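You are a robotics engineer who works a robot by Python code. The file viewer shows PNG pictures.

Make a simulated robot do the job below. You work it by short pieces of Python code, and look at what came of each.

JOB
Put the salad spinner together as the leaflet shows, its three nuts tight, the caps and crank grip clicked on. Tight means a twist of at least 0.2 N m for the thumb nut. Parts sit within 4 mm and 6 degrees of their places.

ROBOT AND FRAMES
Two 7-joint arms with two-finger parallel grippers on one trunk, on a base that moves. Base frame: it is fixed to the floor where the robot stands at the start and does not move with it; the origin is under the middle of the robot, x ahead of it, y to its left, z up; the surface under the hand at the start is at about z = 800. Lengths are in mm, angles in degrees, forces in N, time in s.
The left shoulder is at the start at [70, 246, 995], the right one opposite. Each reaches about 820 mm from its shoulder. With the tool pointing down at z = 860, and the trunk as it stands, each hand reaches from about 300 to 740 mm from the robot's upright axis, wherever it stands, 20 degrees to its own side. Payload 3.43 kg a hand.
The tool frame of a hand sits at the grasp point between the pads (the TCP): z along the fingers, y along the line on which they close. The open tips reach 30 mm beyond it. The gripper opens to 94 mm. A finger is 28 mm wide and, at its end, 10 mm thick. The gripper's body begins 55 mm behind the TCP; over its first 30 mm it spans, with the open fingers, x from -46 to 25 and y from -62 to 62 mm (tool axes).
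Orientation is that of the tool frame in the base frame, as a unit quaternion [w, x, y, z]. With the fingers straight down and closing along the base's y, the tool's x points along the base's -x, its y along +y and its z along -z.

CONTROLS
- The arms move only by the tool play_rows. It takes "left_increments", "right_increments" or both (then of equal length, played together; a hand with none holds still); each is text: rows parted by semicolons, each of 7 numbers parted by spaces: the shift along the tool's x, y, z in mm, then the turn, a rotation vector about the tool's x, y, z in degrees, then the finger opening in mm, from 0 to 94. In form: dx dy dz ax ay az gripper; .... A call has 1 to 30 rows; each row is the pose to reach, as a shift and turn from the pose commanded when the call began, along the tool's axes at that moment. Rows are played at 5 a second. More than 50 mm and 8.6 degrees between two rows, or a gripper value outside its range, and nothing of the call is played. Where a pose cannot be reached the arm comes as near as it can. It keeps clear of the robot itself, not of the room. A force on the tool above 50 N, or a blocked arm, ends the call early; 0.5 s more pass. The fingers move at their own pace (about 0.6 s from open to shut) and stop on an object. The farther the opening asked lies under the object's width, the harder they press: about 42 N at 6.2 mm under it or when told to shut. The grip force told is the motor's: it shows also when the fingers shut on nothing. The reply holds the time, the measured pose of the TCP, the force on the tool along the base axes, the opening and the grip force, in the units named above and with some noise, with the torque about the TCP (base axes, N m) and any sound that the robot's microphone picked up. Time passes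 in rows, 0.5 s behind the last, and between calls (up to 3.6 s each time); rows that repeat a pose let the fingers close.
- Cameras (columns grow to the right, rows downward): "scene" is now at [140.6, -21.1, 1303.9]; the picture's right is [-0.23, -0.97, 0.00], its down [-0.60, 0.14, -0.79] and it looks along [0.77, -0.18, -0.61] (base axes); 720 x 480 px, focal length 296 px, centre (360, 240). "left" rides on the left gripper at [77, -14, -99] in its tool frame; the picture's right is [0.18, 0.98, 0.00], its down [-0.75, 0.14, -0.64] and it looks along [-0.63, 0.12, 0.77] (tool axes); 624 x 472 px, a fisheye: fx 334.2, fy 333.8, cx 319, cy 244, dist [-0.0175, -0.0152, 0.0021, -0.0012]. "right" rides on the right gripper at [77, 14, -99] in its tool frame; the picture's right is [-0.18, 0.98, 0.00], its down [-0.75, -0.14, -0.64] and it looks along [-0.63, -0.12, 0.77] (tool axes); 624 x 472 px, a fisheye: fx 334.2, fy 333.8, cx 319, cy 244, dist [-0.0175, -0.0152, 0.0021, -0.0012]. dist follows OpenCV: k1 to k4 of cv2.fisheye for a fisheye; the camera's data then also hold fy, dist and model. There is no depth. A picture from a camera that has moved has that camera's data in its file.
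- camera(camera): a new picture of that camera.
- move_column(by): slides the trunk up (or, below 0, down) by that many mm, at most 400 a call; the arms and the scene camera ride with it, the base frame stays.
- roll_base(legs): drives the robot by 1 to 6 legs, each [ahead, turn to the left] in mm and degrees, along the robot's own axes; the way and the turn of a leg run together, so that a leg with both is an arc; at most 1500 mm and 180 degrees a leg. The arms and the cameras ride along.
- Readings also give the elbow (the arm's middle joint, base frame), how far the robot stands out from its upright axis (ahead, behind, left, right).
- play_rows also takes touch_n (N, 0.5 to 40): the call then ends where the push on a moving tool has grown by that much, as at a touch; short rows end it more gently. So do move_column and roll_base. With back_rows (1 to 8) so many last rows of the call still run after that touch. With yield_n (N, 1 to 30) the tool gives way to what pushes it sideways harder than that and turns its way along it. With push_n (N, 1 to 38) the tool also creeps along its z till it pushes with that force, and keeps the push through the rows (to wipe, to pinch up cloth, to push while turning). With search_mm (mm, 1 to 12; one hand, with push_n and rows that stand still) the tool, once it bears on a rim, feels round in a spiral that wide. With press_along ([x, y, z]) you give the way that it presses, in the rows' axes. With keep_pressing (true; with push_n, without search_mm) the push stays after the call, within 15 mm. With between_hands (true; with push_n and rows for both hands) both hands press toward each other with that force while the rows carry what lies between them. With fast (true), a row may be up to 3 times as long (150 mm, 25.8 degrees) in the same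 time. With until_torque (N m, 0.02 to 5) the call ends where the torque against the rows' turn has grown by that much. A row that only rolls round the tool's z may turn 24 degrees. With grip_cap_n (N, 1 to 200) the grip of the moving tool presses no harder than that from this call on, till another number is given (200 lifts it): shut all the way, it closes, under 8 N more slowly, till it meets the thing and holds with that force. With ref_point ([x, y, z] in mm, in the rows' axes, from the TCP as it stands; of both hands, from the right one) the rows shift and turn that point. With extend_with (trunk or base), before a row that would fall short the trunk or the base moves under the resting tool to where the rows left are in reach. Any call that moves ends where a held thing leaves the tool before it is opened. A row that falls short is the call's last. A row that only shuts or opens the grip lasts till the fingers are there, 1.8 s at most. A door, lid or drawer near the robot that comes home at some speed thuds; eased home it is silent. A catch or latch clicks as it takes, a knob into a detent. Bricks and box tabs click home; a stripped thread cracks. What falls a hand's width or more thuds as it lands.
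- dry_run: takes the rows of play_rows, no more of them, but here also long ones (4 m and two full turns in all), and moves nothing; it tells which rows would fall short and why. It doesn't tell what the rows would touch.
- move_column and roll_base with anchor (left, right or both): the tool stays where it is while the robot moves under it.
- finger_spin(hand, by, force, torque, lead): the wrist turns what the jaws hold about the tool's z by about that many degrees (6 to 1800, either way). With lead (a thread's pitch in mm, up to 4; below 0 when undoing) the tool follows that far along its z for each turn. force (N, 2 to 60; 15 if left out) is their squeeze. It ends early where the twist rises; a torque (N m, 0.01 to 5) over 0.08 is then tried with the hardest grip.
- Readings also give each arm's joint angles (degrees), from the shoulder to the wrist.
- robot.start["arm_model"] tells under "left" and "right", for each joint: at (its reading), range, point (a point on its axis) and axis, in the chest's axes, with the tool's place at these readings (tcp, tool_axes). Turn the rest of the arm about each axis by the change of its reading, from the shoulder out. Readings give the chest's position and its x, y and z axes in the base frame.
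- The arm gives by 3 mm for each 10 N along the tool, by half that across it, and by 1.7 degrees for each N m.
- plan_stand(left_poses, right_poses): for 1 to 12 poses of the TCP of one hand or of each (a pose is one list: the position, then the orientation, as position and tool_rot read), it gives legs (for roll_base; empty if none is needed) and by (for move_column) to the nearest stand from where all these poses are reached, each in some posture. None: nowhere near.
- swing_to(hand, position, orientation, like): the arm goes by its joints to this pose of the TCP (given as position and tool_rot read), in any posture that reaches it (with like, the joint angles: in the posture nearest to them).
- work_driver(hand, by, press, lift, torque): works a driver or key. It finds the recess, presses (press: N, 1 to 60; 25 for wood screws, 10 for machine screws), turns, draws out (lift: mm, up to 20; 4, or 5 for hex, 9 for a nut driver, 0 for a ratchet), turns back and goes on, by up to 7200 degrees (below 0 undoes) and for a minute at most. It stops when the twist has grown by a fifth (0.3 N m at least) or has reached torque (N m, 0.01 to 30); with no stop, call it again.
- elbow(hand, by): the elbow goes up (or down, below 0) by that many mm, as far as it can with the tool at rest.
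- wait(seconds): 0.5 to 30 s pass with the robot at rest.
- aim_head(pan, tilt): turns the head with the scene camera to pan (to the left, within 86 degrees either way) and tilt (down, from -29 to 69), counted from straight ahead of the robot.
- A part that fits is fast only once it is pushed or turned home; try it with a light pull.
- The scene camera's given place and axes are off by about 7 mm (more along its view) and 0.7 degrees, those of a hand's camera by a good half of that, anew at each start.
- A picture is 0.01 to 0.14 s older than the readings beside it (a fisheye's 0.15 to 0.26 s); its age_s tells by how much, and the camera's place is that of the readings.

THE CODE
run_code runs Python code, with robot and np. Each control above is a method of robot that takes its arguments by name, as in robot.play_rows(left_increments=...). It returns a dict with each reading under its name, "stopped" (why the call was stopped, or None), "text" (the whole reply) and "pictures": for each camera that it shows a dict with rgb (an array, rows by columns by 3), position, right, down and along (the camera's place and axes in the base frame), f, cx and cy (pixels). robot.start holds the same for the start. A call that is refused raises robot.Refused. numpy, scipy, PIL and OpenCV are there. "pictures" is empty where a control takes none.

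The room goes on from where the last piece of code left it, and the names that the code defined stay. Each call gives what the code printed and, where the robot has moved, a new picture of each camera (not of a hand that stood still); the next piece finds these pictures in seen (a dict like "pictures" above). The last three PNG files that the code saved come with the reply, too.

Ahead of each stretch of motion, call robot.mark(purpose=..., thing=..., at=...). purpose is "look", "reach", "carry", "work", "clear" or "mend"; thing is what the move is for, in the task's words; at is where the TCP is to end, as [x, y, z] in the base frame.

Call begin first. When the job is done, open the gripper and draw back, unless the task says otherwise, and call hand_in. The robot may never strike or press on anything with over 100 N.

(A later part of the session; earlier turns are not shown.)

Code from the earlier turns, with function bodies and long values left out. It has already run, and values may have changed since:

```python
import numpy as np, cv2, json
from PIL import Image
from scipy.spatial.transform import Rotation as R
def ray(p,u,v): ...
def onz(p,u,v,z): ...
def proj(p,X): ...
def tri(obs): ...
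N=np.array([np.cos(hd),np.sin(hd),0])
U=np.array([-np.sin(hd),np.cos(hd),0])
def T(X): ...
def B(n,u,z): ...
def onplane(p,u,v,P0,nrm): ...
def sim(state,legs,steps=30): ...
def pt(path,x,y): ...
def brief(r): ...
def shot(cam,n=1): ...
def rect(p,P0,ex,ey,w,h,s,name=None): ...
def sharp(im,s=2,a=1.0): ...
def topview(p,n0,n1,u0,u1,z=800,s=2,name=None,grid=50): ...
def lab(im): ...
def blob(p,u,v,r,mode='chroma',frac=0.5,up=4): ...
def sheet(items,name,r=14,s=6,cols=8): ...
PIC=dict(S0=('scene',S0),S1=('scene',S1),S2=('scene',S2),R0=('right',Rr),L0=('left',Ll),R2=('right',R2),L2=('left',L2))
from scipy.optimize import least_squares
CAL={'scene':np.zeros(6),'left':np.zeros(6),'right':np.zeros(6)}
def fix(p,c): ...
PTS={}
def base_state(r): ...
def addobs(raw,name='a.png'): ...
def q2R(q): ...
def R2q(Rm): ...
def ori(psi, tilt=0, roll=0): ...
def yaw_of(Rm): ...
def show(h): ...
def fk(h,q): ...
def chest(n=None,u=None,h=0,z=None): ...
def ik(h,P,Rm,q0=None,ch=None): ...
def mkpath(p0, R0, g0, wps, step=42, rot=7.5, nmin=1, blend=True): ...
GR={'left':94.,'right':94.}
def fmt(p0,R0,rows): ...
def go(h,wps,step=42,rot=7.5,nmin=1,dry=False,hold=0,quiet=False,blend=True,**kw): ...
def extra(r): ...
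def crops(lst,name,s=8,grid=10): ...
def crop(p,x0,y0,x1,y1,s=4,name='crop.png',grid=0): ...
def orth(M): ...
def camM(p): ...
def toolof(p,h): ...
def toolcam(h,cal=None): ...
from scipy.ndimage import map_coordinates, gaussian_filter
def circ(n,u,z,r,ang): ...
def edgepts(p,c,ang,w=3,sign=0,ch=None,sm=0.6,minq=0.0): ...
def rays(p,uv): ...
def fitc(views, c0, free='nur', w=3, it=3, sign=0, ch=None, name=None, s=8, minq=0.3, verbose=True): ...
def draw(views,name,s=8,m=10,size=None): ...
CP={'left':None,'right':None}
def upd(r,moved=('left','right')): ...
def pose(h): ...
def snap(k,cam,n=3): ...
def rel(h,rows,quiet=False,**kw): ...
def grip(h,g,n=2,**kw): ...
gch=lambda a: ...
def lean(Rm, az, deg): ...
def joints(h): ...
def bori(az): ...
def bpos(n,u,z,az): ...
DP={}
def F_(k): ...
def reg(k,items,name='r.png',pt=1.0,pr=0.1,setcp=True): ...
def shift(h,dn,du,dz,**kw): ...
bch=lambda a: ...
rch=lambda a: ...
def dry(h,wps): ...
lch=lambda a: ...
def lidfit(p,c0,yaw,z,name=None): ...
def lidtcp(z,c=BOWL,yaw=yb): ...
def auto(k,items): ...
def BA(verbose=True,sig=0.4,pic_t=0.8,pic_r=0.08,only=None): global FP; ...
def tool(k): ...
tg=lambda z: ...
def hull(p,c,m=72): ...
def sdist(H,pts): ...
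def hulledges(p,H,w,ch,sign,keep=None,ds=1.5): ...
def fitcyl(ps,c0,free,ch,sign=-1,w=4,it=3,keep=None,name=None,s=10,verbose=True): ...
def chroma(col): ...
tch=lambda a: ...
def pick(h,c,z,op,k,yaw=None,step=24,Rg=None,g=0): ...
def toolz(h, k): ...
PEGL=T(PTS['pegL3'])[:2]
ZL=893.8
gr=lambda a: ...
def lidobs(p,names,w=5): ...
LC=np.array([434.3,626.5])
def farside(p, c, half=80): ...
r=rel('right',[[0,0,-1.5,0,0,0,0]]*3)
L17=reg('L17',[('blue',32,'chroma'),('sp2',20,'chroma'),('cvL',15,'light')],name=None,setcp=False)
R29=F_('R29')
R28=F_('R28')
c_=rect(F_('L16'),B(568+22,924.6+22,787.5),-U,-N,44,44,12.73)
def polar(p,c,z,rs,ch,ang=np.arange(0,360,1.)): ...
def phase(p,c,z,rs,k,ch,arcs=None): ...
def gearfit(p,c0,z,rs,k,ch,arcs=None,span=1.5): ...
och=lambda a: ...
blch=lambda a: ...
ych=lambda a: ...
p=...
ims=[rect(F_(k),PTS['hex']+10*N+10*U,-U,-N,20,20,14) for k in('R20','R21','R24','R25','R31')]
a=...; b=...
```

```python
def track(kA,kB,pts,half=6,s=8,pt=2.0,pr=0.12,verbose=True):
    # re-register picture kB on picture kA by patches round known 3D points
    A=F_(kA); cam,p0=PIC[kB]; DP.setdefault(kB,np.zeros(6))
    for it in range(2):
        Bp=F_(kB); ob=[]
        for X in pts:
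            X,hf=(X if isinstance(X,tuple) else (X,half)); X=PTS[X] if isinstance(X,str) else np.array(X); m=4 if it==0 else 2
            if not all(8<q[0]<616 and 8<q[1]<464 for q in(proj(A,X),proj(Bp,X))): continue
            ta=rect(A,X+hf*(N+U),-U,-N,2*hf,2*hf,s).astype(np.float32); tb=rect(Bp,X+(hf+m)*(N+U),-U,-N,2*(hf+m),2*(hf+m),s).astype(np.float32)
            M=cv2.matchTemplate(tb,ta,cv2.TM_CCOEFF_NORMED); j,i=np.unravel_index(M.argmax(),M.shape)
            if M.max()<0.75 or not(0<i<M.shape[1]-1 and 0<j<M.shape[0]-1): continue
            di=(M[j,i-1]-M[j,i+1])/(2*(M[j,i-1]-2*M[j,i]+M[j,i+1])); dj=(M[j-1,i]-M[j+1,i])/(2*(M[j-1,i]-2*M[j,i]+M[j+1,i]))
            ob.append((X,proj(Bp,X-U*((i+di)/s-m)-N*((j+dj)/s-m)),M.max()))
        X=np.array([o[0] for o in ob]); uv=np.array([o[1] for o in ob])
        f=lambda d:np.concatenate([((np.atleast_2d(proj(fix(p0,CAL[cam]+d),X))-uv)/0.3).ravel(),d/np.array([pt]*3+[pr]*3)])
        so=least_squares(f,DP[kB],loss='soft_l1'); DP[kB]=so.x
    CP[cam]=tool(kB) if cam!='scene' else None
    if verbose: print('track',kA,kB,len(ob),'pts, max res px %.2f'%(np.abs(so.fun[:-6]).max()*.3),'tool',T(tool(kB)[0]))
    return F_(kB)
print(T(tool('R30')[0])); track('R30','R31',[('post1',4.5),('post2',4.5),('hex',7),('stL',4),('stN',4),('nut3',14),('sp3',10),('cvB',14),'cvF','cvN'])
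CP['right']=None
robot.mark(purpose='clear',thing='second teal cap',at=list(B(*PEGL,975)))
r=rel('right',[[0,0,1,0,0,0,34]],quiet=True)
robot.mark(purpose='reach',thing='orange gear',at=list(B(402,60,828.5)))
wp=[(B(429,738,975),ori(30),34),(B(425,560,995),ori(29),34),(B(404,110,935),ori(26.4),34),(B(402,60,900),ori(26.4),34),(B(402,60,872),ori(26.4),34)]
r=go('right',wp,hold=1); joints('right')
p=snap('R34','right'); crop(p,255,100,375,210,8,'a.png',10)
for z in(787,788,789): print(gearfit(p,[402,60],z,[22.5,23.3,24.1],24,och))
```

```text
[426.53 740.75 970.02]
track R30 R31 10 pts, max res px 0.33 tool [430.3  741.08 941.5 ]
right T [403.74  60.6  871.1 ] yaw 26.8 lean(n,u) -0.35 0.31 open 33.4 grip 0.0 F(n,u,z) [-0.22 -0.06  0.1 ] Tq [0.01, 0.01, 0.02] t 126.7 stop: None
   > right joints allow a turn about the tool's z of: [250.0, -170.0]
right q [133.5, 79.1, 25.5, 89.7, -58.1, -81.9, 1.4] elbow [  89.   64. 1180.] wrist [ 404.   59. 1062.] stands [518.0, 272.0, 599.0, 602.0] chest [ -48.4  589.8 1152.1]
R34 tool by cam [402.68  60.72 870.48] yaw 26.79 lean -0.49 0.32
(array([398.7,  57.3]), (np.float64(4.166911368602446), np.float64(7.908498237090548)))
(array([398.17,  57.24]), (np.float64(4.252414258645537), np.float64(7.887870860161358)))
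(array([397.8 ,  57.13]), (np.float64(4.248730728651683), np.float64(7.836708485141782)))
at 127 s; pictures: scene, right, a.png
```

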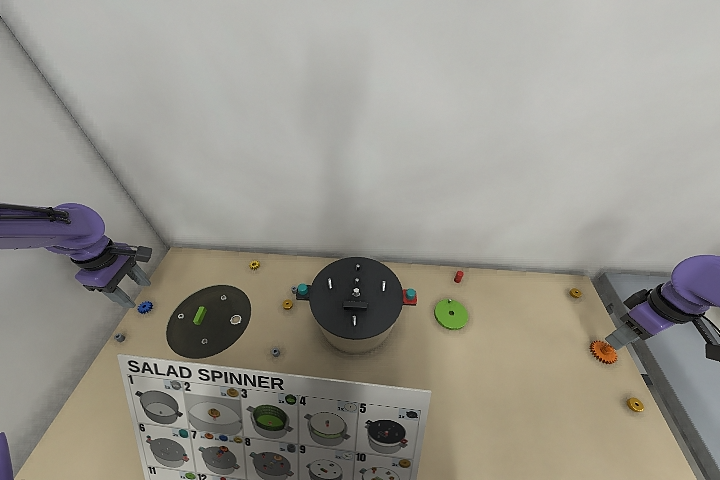

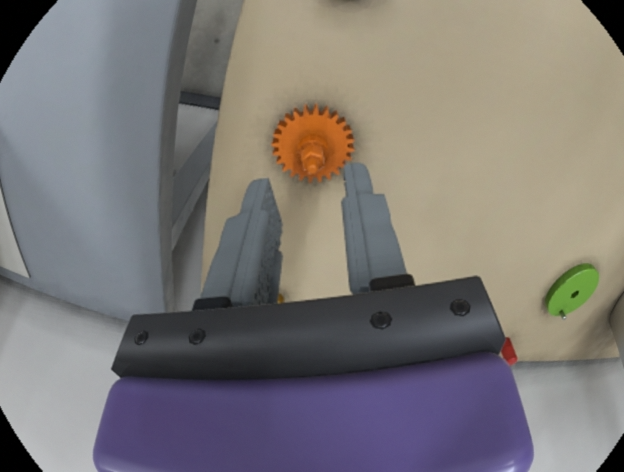

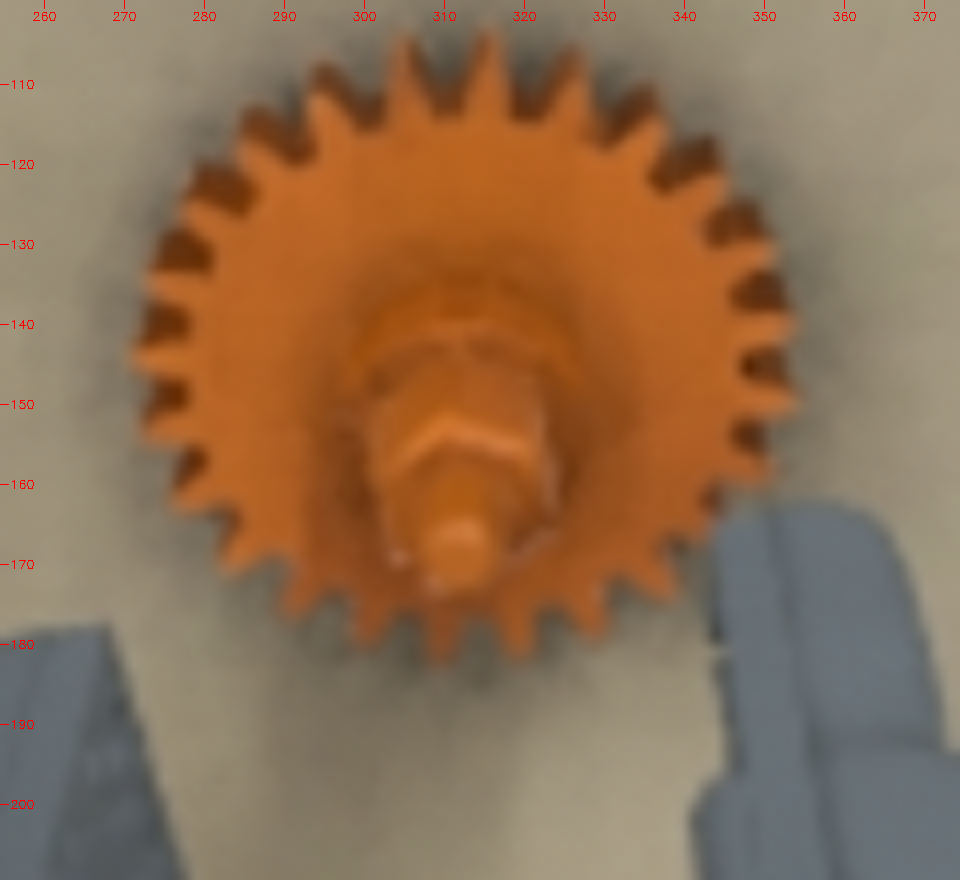

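```python
def gearfit(p,c0,z,rs,k,ch,arcs=None,span=3):
    from scipy.optimize import minimize
    im=ch(np.asarray(p['rgb']).astype(float)); q=dict(p,rgb=im); I=lambda a:a
    G=[(phase(q,np.add(c0,[a,b]),z,rs,k,I,arcs)[1],a,b) for a in np.arange(-span,span+.1,.6) for b in np.arange(-span,span+.1,.6)]; c0=np.add(c0,max(G)[1:])
    s=minimize(lambda x:-phase(q,x,z,rs,k,I,arcs)[1],c0,method='Nelder-Mead',options=dict(initial_simplex=[c0,np.add(c0,[.3,0]),np.add(c0,[0,.3])],xatol=.02,fatol=.002))
    ph,am=phase(q,s.x,z,rs,k,I,arcs); return s.x,round(float(ph),2),round(float(am),1)
for z in(787,788,789): print(gearfit(p,[402,60],z,[22.5,23.3,24.1],24,och))
for z in(818,820): print(T(onz(p,311.5,169,z)))
for z in(807,809): print(T(onz(p,312.3,162.3,z)))
```

```text
(array([399.72,  60.4 ]), -3.54, 15.4)
(array([399.27,  60.29]), -3.54, 15.4)
(array([398.84,  60.19]), -3.54, 15.3)
[399.76  60.18 818.  ]
[398.78  59.92 820.  ]
[400.98  60.85 807.  ]
[400.04  60.6  809.  ]
at 127 s; pictures: none, as the robot has not moved
```

```python
p=pick('right',(399.4,60.3),828.7,26,'R35',yaw=26.4); P_,Rm=pose('right')
zt=toolz('right','R35'); zz=P_[2]-(zt-787.7)
g=gearfit(p,T(P_)[:2],zz,[22.5,23.3,24.1],24,och,[(150,255)]); print(g)
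OT=Rm.inv().apply(B(*g[0],zz)-P_); print('gear top centre in tool',OT,'tooth - yaw',g[1]-yaw_of(Rm))
draw([(p,[(*g[0],zz,25.7),(*g[0],zz+31.5,3)])],'a.png',7)
```

```text
right T [399.69  60.29 829.7 ] yaw 26.2 lean(n,u) 0.51 -0.34 open 16.2 grip 41.9 F(n,u,z) [0.38 0.48 0.2 ] Tq [-0.01, 0.01, -0.02] t 128.7 stop: None
   > right joints allow a turn about the tool's z of: [250.0, -170.0]
R35 tool by cam [400.51  60.57 829.29] yaw 26.18 lean 0.58 -0.19
(array([401.97,  60.75]), -3.2, 13.7)
gear top centre in tool [-1.07 -0.17 41.81] tooth - yaw -29.376823962539124
at 129 s; pictures: scene, right, a.png
```

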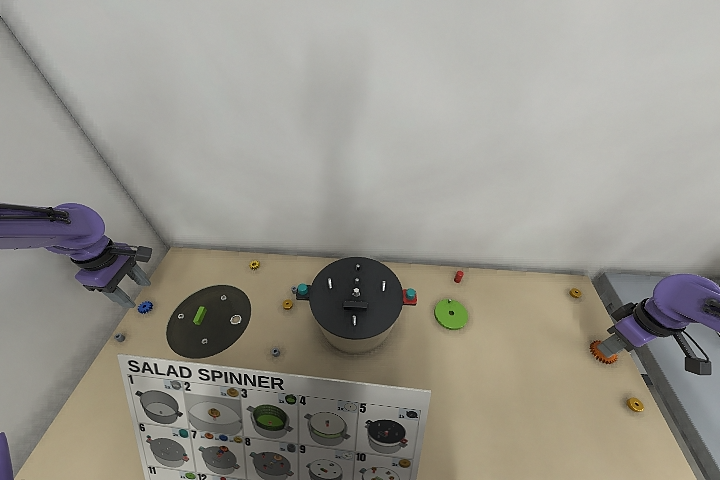

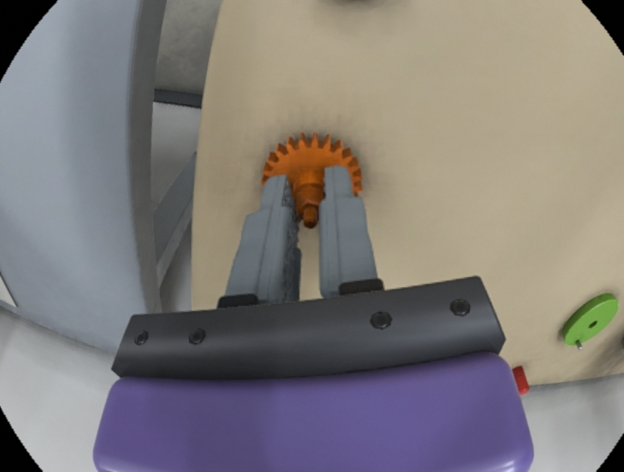

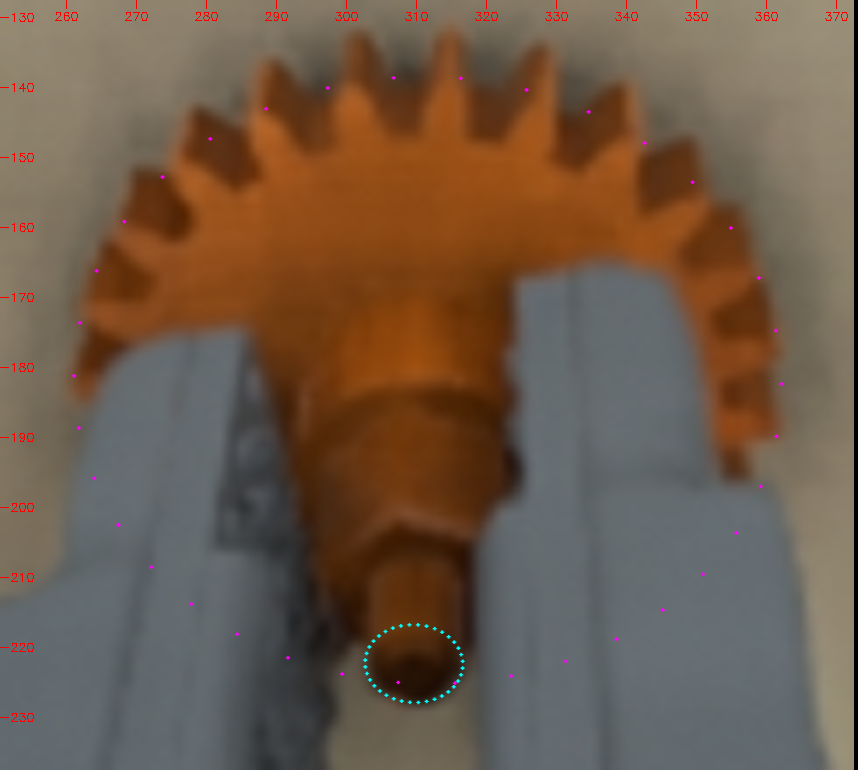

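```python
tc=toolcam('right')
for nm,uv,x in(('hub top near edge',(309,182.5),-1.07+9),('hub base',(309,170),-1.07+9),('hex top near corner',(309,201.5),-1.07+7),('pin top',(309.7,223.5),-1.07)):
    print(nm,onplane(tc,*uv,np.array([x,0,0]),np.array([1.,0,0])))
```

```text
hub top near edge [ 7.93  0.71 28.62]
hub base [ 7.93  0.39 41.24]
hex top near corner [ 5.93  0.65 15.54]
pin top [-1.07 -0.31  9.15]
at 129 s; pictures: none, as the robot has not moved
```

```python
CR={'left':None,'right':None}   # estimate of the commanded orientation
def cmdR(h):
    Rm=pose(h)[1]
    if CR[h] is None: CR[h]=Rm
    d=(CR[h].inv()*Rm).as_rotvec()
    return CR[h]*R.from_rotvec(d*(0.25 if np.degrees(np.linalg.norm(d))<1.5 else 1.0))
def go(h,wps,step=42,rot=7.5,nmin=1,dry=False,hold=0,quiet=False,blend=True,**kw):
    p0=pose(h)[0]; R0=cmdR(h); w2=[]; Rl=R0; gl=GR[h]
    for w in wps:
        Rl=w[1] if len(w)>1 and w[1] is not None else Rl; gl=w[2] if len(w)>2 and w[2] is not None else gl; w2.append((w[0],Rl,gl))
    rows=mkpath(p0,R0,GR[h],w2,step,rot,nmin,blend); rows+= [rows[-1]]*hold
    if dry: 
        r=robot.dry_run(**{h+'_increments':fmt(p0,R0,rows[:30])}); print(len(rows),r['text']); return r
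    if len(rows)>30: raise Exception('too many rows %d'%len(rows))
    r=upd(robot.play_rows(**{h+'_increments':fmt(p0,R0,rows)},**kw),moved=(h,)); GR[h]=gl; CR[h]=Rl
    if not quiet: show(h); extra(r)
    return r
def extra(r):
    for l in r['text'].split('\n'):
        if not any(l.startswith(k) for k in ('time_s','left_','right_','trunk','robot x','stands','chest','head pan','stopped in')) and 'joints allow' not in l: print('   >',l)
def pick(h,c,z,op,k,yaw=None,step=24,Rg=None,g=0):
    go(h,[(B(c[0],c[1],z),Rg if Rg is not None else (None if yaw is None else ori(yaw)),op)],step=step,quiet=True); grip(h,g,1); return snap(k,h)
robot.mark(purpose='mend',thing='orange gear',at=list(B(401.5,60.7,822)))
P_,Rm=pose('right'); CR['right']=R.from_rotvec((Rm*ori(26.2).inv()).as_rotvec()*0.7)*ori(26.2)
grip('right',26,1,quiet=True); CP['right']=(P_,Rm)
p=pick('right',(401.7,60.7),P_[2]-7,26,'R36',yaw=26.2); P_,Rm=pose('right')
zt=toolz('right','R36'); zz=P_[2]-(zt-787.7)
g=gearfit(p,T(P_)[:2],zz,[22.5,23.3,24.1],24,och,[(150,255)]); print(g)
OT=Rm.inv().apply(B(*g[0],zz)-P_); print('gear top centre in tool',OT,'tooth - yaw',g[1]-yaw_of(Rm))
draw([(p,[(*g[0],zz,25.7),(*g[0],zz+32.5,3)])],'a.png',7)
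```

```text
right T [400.96  60.23 822.8 ] yaw 26.2 lean(n,u) -0.06 -0.32 open 16.7 grip 41.3 F(n,u,z) [-0.05  0.36  0.1 ] Tq [0.01, -0.01, -0.01] t 130.7 stop: None
R36 tool by cam [401.5   61.09 821.82] yaw 26.16 lean 0.02 -0.28
(array([401.69,  61.14]), -2.65, 13.0)
gear top centre in tool [-0.26  0.11 34.61] tooth - yaw -28.80895173041393
at 131 s; pictures: scene, right, a.png
```

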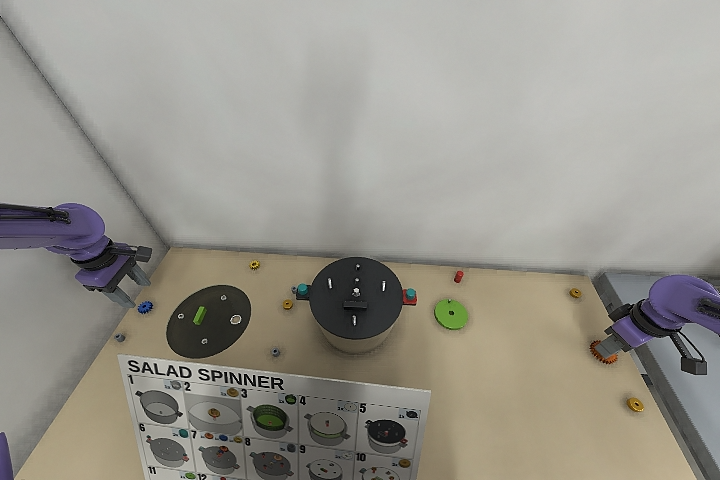

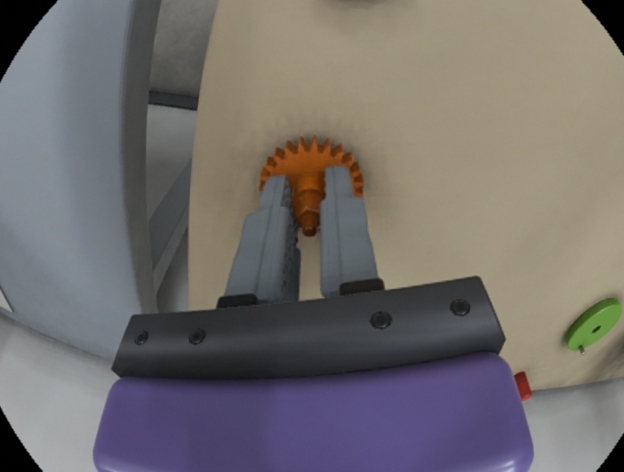

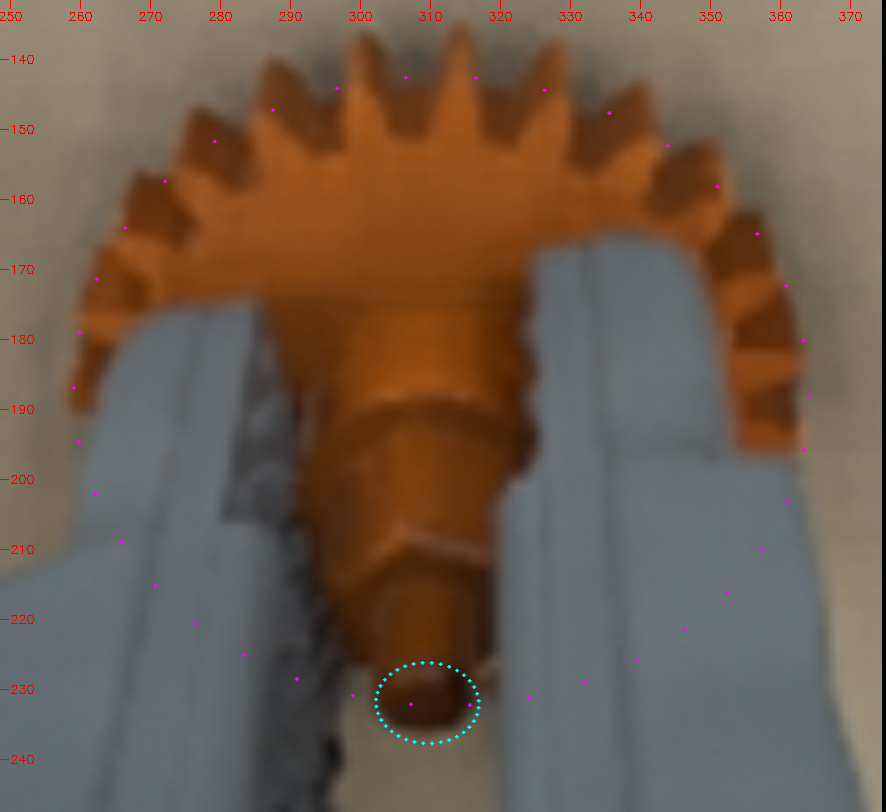

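```python
P2=T(PTS['post2'])[:2]
robot.mark(purpose='carry',thing='orange gear',at=list(B(*P2,937)))
r=go('right',[(B(404,68,875),ori(26.5)),(B(465,420,1030),ori(30)),(B(P2[0]-2,P2[1]-15,1042),ori(32.1)),(B(*P2,1032),ori(32.1)),(B(*P2,1015),ori(32.1))],hold=1); joints('right')
p=snap('R37','right'); crop(p,220,20,400,170,6,'a.png',10);
```

```text
right T [ 498.55  625.63 1015.2 ] yaw 32.2 lean(n,u) -0.14 0.18 open 16.7 grip 42.2 F(n,u,z) [ 0.93  0.17 -0.1 ] Tq [-0.01, 0.01, 0.02] t 134.9 stop: None
right q [118.6, -2.3, 54.8, 65.7, -21.4, -88.0, 46.1] elbow [ 282.  382. 1276.] wrist [ 500.  625. 1205.] stands [604.0, 272.0, 599.0, 311.0] chest [ -47.9  588.3 1155.4]
R37 tool by cam [ 499.57  626.06 1014.42] yaw 32.23 lean -0.15 0.03
at 135 s; pictures: scene, right, a.png
```

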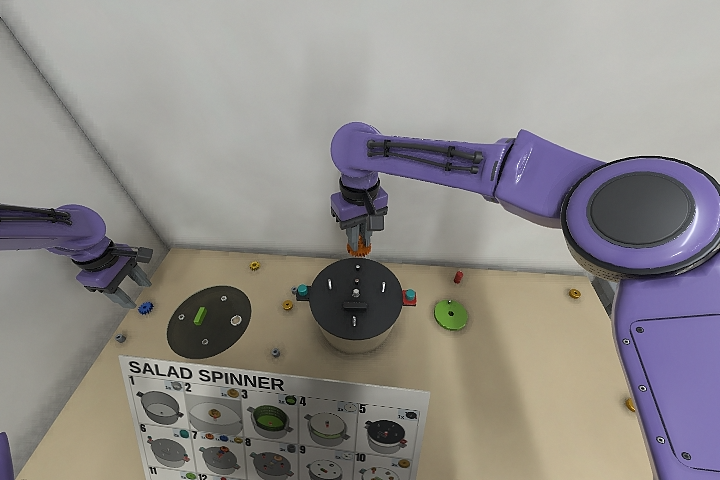

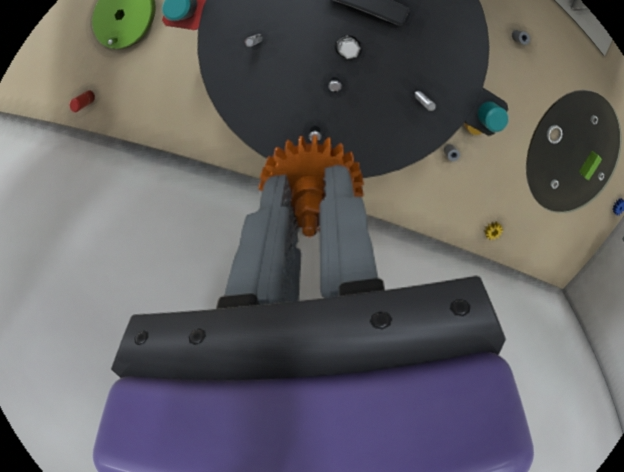

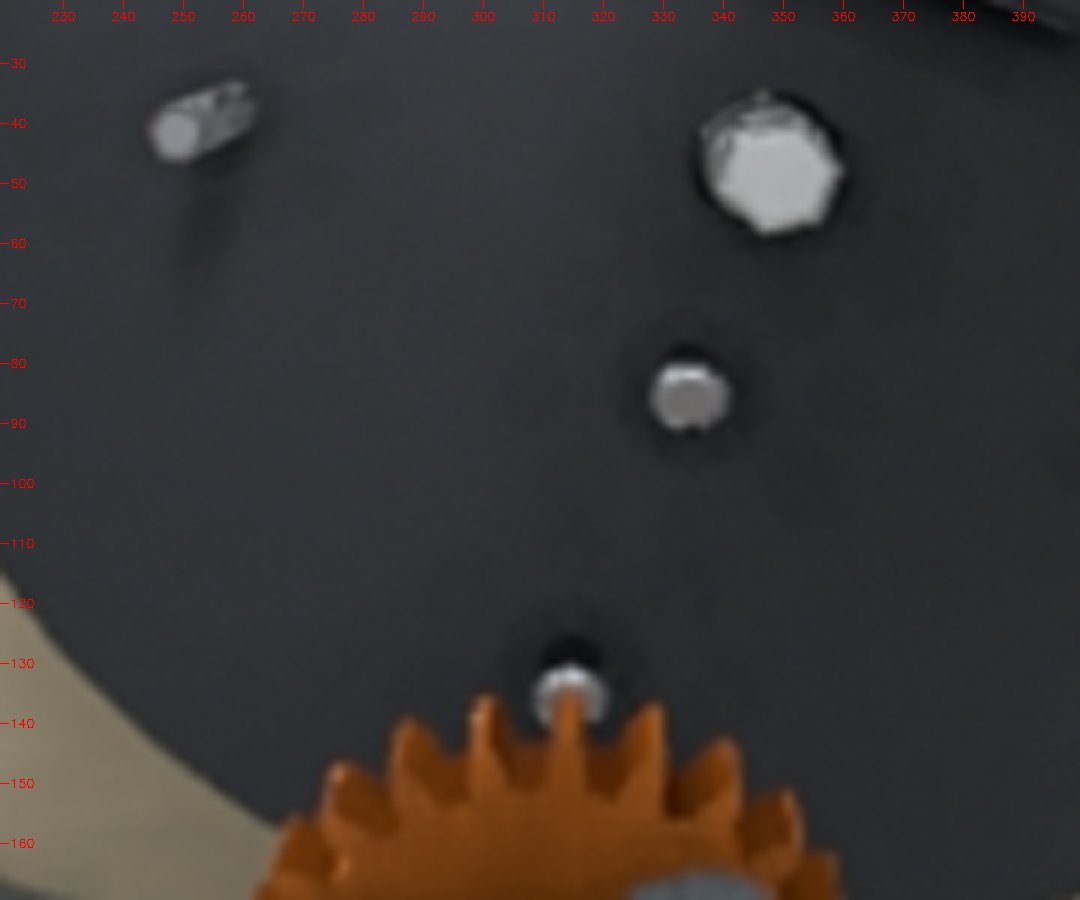

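```python
RL=101.55
def lidreg(k,pts,arcs,pt=2.5,pr=0.12,py=0.6,name='r.png',w=4):
    cam,p0=PIC[k]; d=DP.get(k,np.zeros(6)); M=camM(p0)
    X=np.array([PTS[a] for a,_ in pts]); uv=np.array([b for _,b in pts]); ang=np.concatenate([np.arange(a,b,3.) for a,b in arcs])
    def pri(d): rv=M@d[3:]; return np.concatenate([d[:3]/pt,rv/[pr,pr,py]])
    d=least_squares(lambda d:np.concatenate([((np.atleast_2d(proj(fix(p0,CAL[cam]+d),X))-uv)/0.4).ravel(),pri(d)]),d).x
    for it in range(2):
        q=fix(p0,CAL[cam]+d); e=edgepts(q,(*LC,ZL,RL),ang,w if it==0 else 2,1,lambda a:a[...,0],minq=0.5)
        def f(d):
            q=fix(p0,CAL[cam]+d); dd=rays(q,e); o=q['position']; Y=o+dd*((ZL-o[2])/dd[:,2])[:,None]; C=B(*LC,ZL); v=Y-C; rr=np.linalg.norm(v,axis=1)
            re=np.sign(rr-RL)*np.linalg.norm(proj(q,C+v*(RL/rr)[:,None])-e,axis=1)
            return np.concatenate([((np.atleast_2d(proj(q,X))-uv)/0.4).ravel(),re/0.6,pri(d)])
        so=least_squares(f,d,loss='soft_l1'); d=so.x
    DP[k]=d; CP[cam]=tool(k); n=2*len(X)
    print('lidreg',k,'pt res px',(so.fun[:n]*.4).round(1).tolist(),'edge mad %.2f'%(np.median(np.abs(so.fun[n:-6]))*.6),len(e),'tool',T(CP[cam][0]),'shift',T(CP[cam][0])-T(toolof(p0,cam)[0]),'dyaw %.2f'%(M@d[3:])[2])
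    if name: sheet([(a,p0,*b) for a,b in pts],name,r=14,s=6)
    return F_(k)
LC=np.array([434.15,626.3])
p=lidreg('R37',[('stR',(248.7,41.8)),('hex',(349.2,49.3)),('post1',(334.4,85.8)),('post2',(314.6,136.3)),('stL',(431,105.5))],[(-80,-25),(35,75),(105,130)])
P_,Rm=pose('right'); d=Rm.inv().apply(onz(p,314.6,136.3,PTS['post2'][2])-P_); print('post in tool',d,Rm.inv().apply(PTS['post2']-P_))
dx,dy=d[0]-OT[0],d[1]-OT[1]; dz=d[2]-43.3-5
r=rel('right',[[dx*.5,dy*.5,dz*.25,0,0,0,0],[dx,dy,dz*.65,0,0,0,0],[dx,dy,dz-3,0,0,0,0],[dx,dy,dz,0,0,0,0],[dx,dy,dz,0,0,0,0]])
p=snap('R38','right')
p=track('R37','R38',[('post1',4.5),('hex',7),('stL',4),('stR',4),('sp1',10),('sp3',10),('cvB',14),'cvF',('yellow',15),('ghole',10),('red',12)])
P_,Rm=pose('right'); print('post in tool',Rm.inv().apply(PTS['post2']-P_),'gear',OT,'yaw',yaw_of(Rm))
```

```text
lidreg R37 pt res px [0.6, 0.2, 0.0, 0.2, 0.3, -0.3, 0.2, -0.2, -0.3, 0.7] edge mad 0.08 42 tool [ 498.81  627.65 1015.76] shift [-0.76  1.59  1.34] dyaw -0.17
post in tool [ -1.28   0.6  109.12] [ -1.13   0.79 109.13]
right T [499.54 628.55 953.3 ] yaw 32.2 lean(n,u) -0.07 0.09 open 16.7 grip 42.0 F(n,u,z) [-0.3  -0.27 -0.5 ] Tq [0.02, -0.01, 0.01] t 136.2 stop: None
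R38 tool by cam [500.5  627.29 953.74] yaw 32.18 lean -0.15 0.07
track R37 R38 10 pts, max res px 1.08 tool [500.   627.98 952.84]
post in tool [ 0.44  1.15 46.21] gear [-0.26  0.11 34.61] yaw 32.034757421711554
at 136 s; pictures: scene, right, r.png
```

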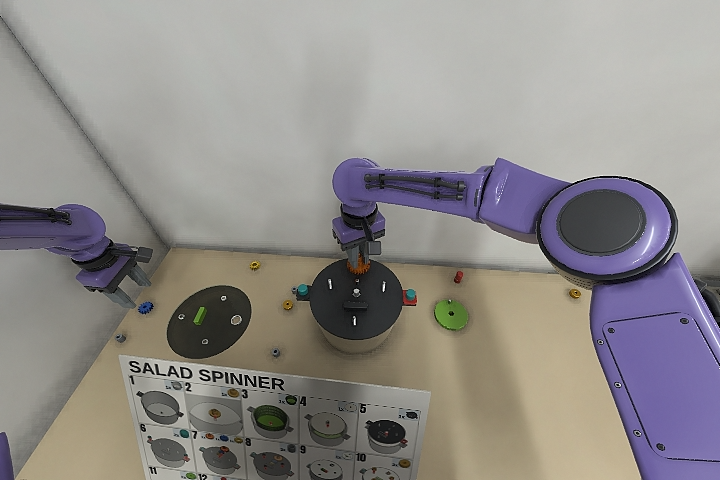

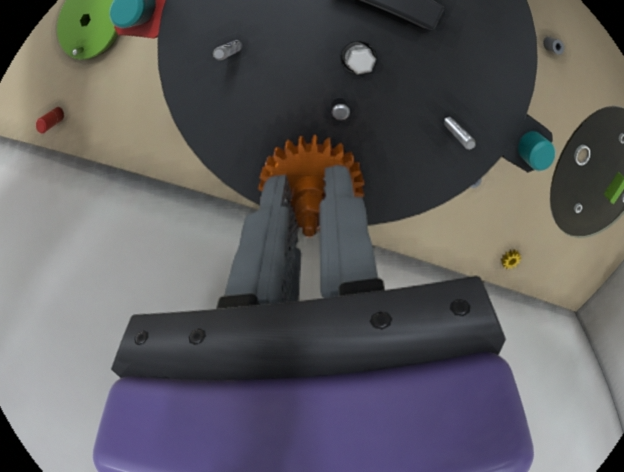

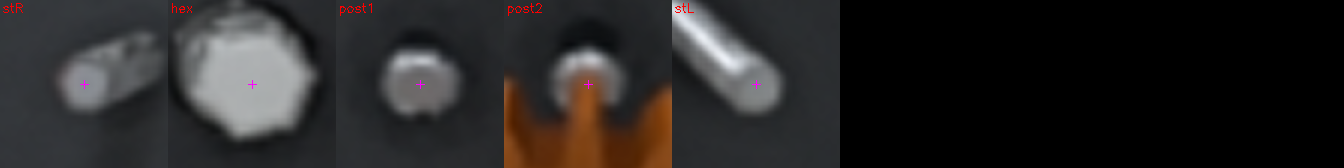

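```python
d1=Rm.inv().apply(PTS['post2']-P_)
def top(p,nm,r_):
    X=T(PTS[nm])
    if nm=='hex': g=gearfit(p,X[:2],X[2],[5.2,5.6,6],6,gr,span=1.2); return (nm,tuple(proj(p,B(*g[0],X[2]))))
    c=fitc([(p,None)],(X[0],X[1],X[2]-0.3,r_),'nur',w=3,sign=-1,ch=gr,verbose=False); return (nm,tuple(proj(p,B(*c[:3]))))
p=lidreg('R38',[top(p,'post1',3.8),top(p,'hex',0)],[(-80,-25),(35,75),(105,130)])
P_,Rm=pose('right'); d2=Rm.inv().apply(PTS['post2']-P_); print(d1,d2)
dx,dy=(d1+d2)[:2]/2-OT[:2]
r=rel('right',[[dx,dy,z,0,0,0,0] for z in(1,4,7,10,13,16,19)],touch_n=4)
p=snap('R39','right'); print('gear bottom z',toolz('right','R39')-43.3)
```

```text
lidreg R38 pt res px [0.0, -0.2, -0.2, 0.8] edge mad 0.10 42 tool [499.89 627.87 953.16] shift [-0.61  0.58 -0.58] dyaw -0.05
[ 0.44  1.15 46.21] [ 0.29  1.13 46.53]
right T [498.61 628.38 939.3 ] yaw 32.2 lean(n,u) -0.07 0.09 open 16.7 grip 41.7 F(n,u,z) [-0.06  0.22  0.7 ] Tq [0.03, -0.03, -0.01] t 138.5 stop: stopped in row 7 (right hand): the force on the tool changed by as much as was asked; the commanded pose now lies on the row's line, as far along as the tool got
R39 tool by cam [500.09 628.92 937.77] yaw 32.15 lean -0.12 0.04
gear bottom z 895.23435109414
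at 138 s; pictures: scene, right, r.png
```

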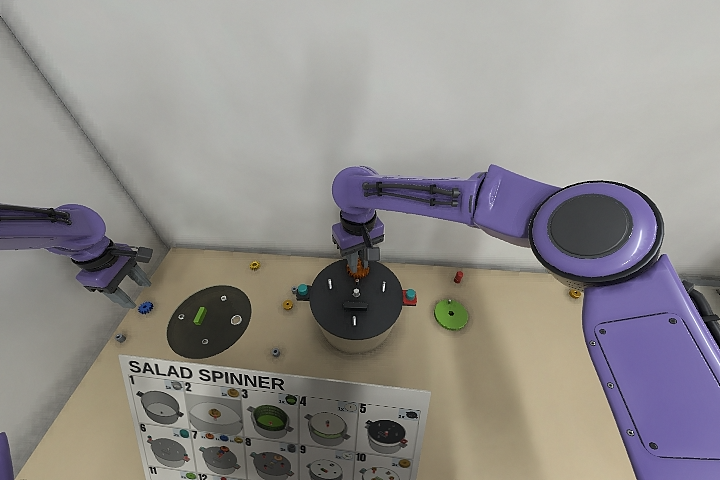

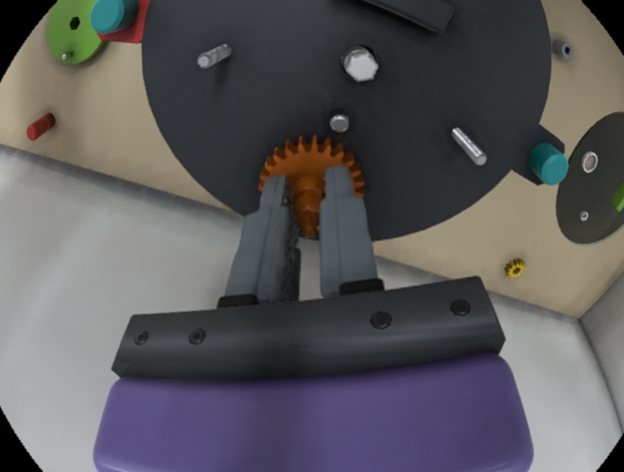

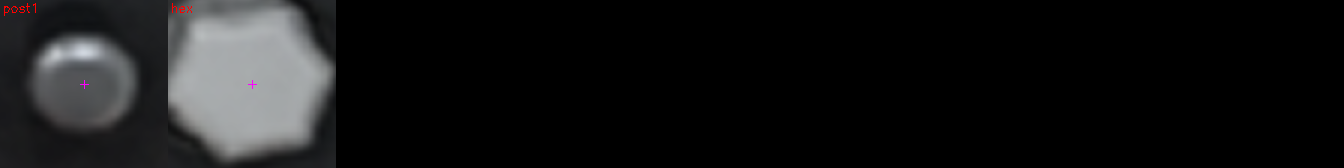

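```python
robot.mark(purpose='clear',thing='orange gear',at=list(B(430,380,990)))
grip('right',32,1,quiet=True); P_,Rm=pose('right')
r=go('right',[(P_+[0,0,45],None,34),(B(470,520,1005),ori(20),38),(B(430,380,990),ori(8),40)],hold=1)
p=snap('R40','right'); crop(p,440,120,624,300,5,'a.png',20)
p=snap('L18','left'); P_,Rm=pose('left')
for z in(787,788,789): g=gearfit(p,[414,1152],z,[12.5,13.2,14],14,blch); print(z,g,fitc([(p,None)],(*g[0],z,4.2),'nur',w=2,verbose=False))
crop(p,280,125,345,190,10,'b.png',10); print(T(onz(p,66,186,779)),T(onz(p,200,195,779)), T(onplane(p,86,188,B(640,0,0),N)),T(onplane(p,0,300,B(640,0,0),N)))
```

```text
right T [430.62 382.91 990.9 ] yaw 7.9 lean(n,u) 0.00 0.00 open 39.6 grip 0.0 F(n,u,z) [ 0.13 -0.15  0.8 ] Tq [-0.01, -0.03, -0.01] t 141.9 stop: None
R40 tool by cam [429.64 383.79 991.4 ] yaw 7.83 lean -0.00 -0.09
L18 tool by cam [ 414.33 1137.95  875.24] yaw 88.23 lean 0.14 0.28
787 (array([ 413.69, 1152.96]), -6.95, 15.0) [ 413.85 1153.02  787.      4.06]
788 (array([ 413.76, 1152.48]), -6.95, 15.2) [ 413.9  1152.54  788.      4.04]
789 (array([ 413.82, 1151.99]), -6.95, 15.3) [ 413.95 1152.06  789.      4.02]
[ 614.1  1195.48  779.  ] [ 487.78 1193.4   779.  ] [ 640.   1235.16  721.58] [ 640.   1232.59  880.59]
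at 142 s; pictures: scene, right, a.png, b.png
```

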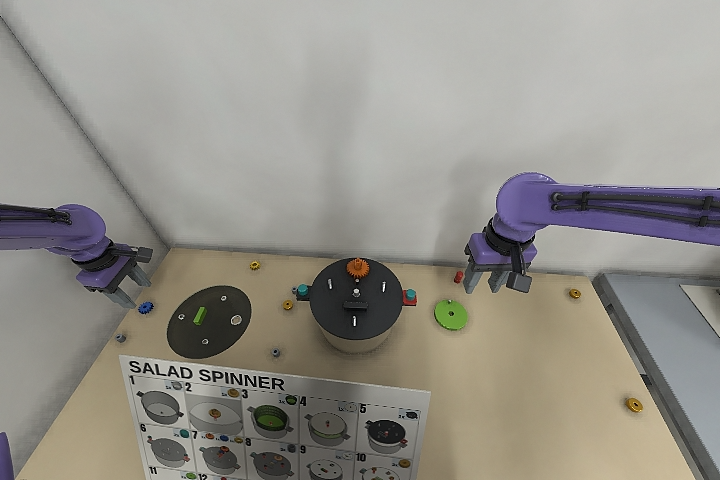

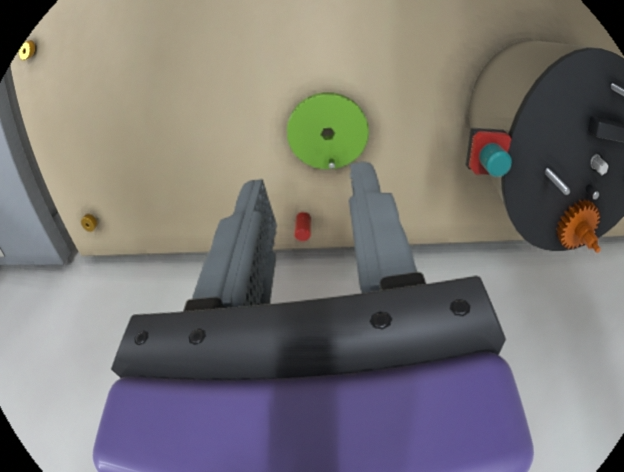

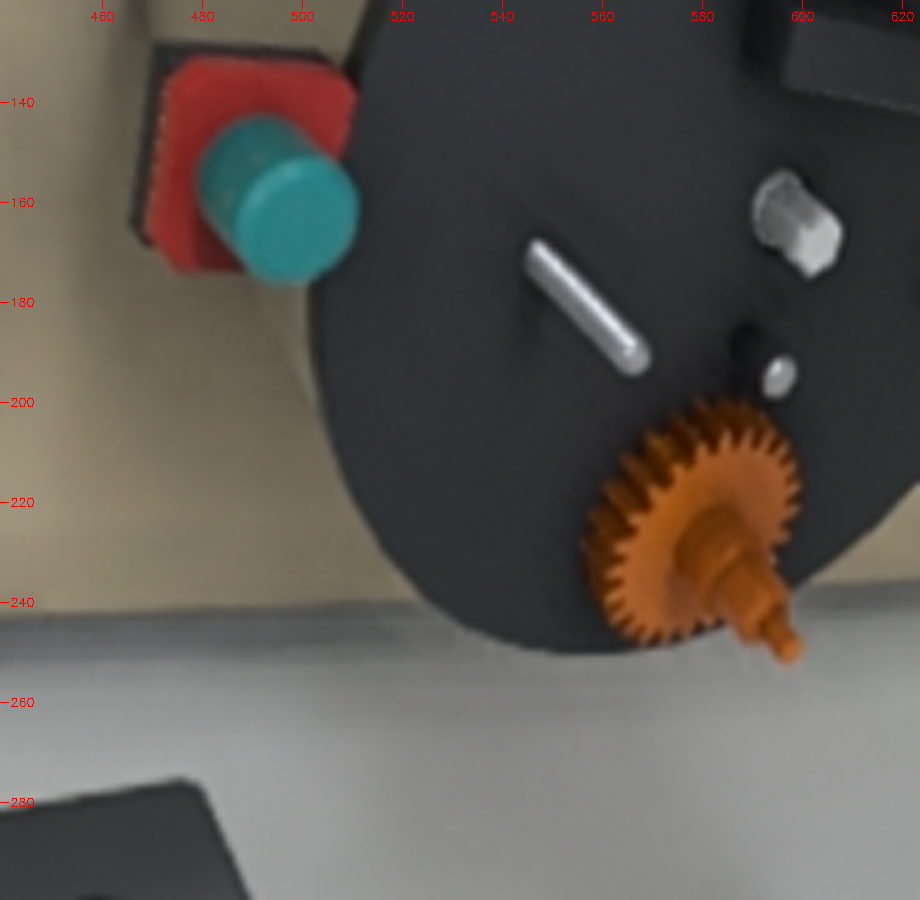

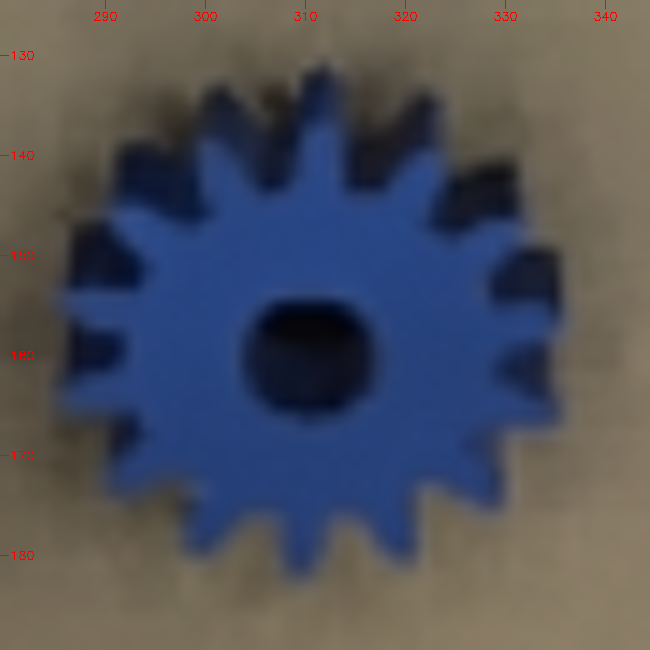

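```python
def dirv(az): return np.array([np.cos(np.radians(az)),np.sin(np.radians(az))])
robot.mark(purpose='reach',thing='blue gear',at=list(B(413.6,1149.6,811.3)))
cg=np.array([413.85,1152.6])-3*dirv(85.1)
r=go('left',[(B(*cg,845),ori(85.1),46),(B(*cg,811.8),ori(85.1),44)],step=24,hold=1)
p=snap('L19','left'); P_,Rm=pose('left')
zz=P_[2]-(toolz('left','L19')-787.7); g=gearfit(p,[414,1152],zz,[12.5,13.2,14],14,blch); print(g,Rm.inv().apply(B(*g[0],zz)-P_))
```

```text
left T [ 413.59 1150.64  811.6 ] yaw 85.2 lean(n,u) 0.20 0.15 open 44.6 grip 0.1 F(n,u,z) [-0.52 -0.47 -0.2 ] Tq [0.01, -0.01, -0.01] t 143.2 stop: None
L19 tool by cam [ 414.08 1148.51  812.04] yaw 85.13 lean 0.04 0.18
(array([ 413.99, 1150.48]), -7.15, 11.2) [-1.88  0.26 24.13]
at 143 s; pictures: scene, left
```

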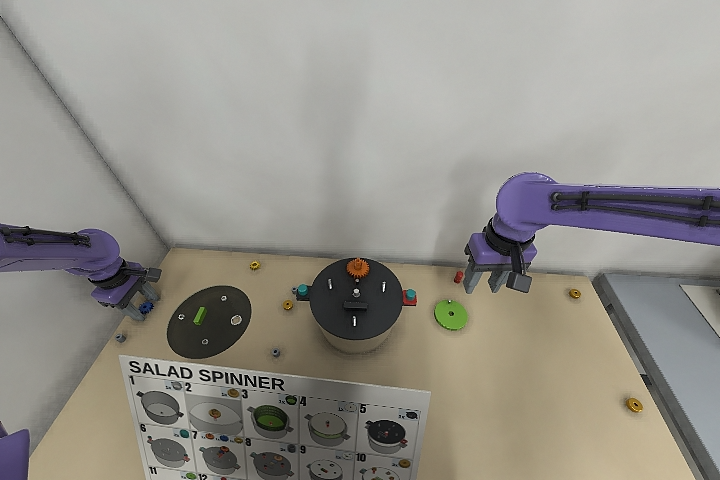

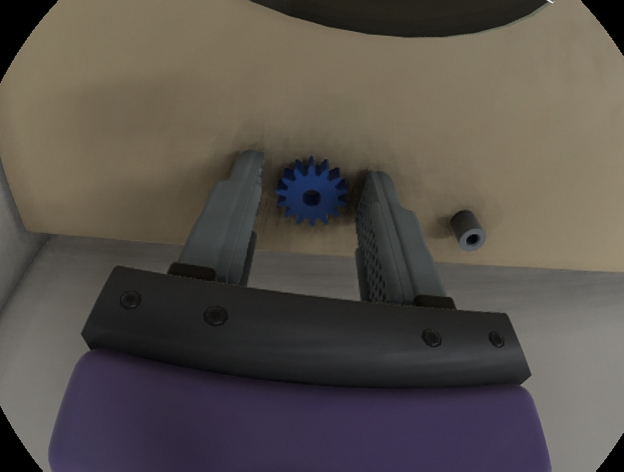

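```python
grip('left',0,1); p=snap('L20','left'); P_,Rm=pose('left')
zz=P_[2]-(toolz('left','L20')-787.7); g=gearfit(p,[414,1151],zz,[12.5,13.2,14],14,blch,[(40,130),(220,310)],span=2); h_=fitc([(p,None)],(*g[0],zz,4.05),'nur',w=2)
BT=Rm.inv().apply(B(*h_[:3])-P_); bph=g[1]-yaw_of(Rm); print(g,BT,bph)
draw([(p,[h_,(*h_[:3],15.7)])],'a.png',8)
print('orange now',gearfit(F_('R39'),P2,903.3,[22.5,23.3,24.1],24,och,[(155,265)],span=2))
yw=(12.8-bph+12.857)%25.714-12.857; print('place yaw',yw)
P1=T(PTS['post1'])[:2]; tcp=P1+BT[0]*dirv(yw)
robot.mark(purpose='carry',thing='blue gear',at=list(B(*tcp,927)))
wp=[(B(414,1140,870),ori(83)),(B(440,900,1000),ori(35)),(B(tcp[0],tcp[1]+25,1010),ori(yw)),(B(*tcp,1000),ori(yw)),(B(*tcp,980),ori(yw))]
r=go('left',wp,hold=1); joints('left')
p=snap('L21','left'); crop(p,250,80,380,230,6,'b.png',10);
```

```text
left T [ 413.02 1150.53  811.6 ] yaw 85.2 lean(n,u) 0.20 0.15 open 30.1 grip 41.7 F(n,u,z) [-0.94 -0.45  1.1 ] Tq [-0.03, -0.01, 0.05] t 143.8 stop: None
L20 tool by cam [ 413.5  1148.48  812.05] yaw 85.13 lean 0.08 0.19
circle [ 413.6  1151.63  787.93    4.13] mad px 0.18 n 90
(array([ 413.6 , 1151.55]), -7.39, 11.8) [-3.06  0.18 24.14] -92.52474437394316
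orange now (array([496.36, 626.7 ]), 0.77, 12.7)
place yaw 2.468744373943167
left T [456.46 629.24 981.5 ] yaw 2.4 lean(n,u) 0.00 0.00 open 30.1 grip 42.0 F(n,u,z) [ 0.03  0.57 -1.1 ] Tq [0.01, 0.01, 0.0] t 147.6 stop: None
left q [134.8, 0.9, 36.0, 90.3, -13.7, -64.6, 65.6] elbow [ 246.  824. 1338.] wrist [ 456.  631. 1171.] stands [564.0, 272.0, 313.0, 481.0] chest [ -48.7  592.2 1154.5]
L21 tool by cam [456.41 628.9  981.17] yaw 2.37 lean 0.08 -0.10
at 148 s; pictures: scene, left, a.png, b.png
```

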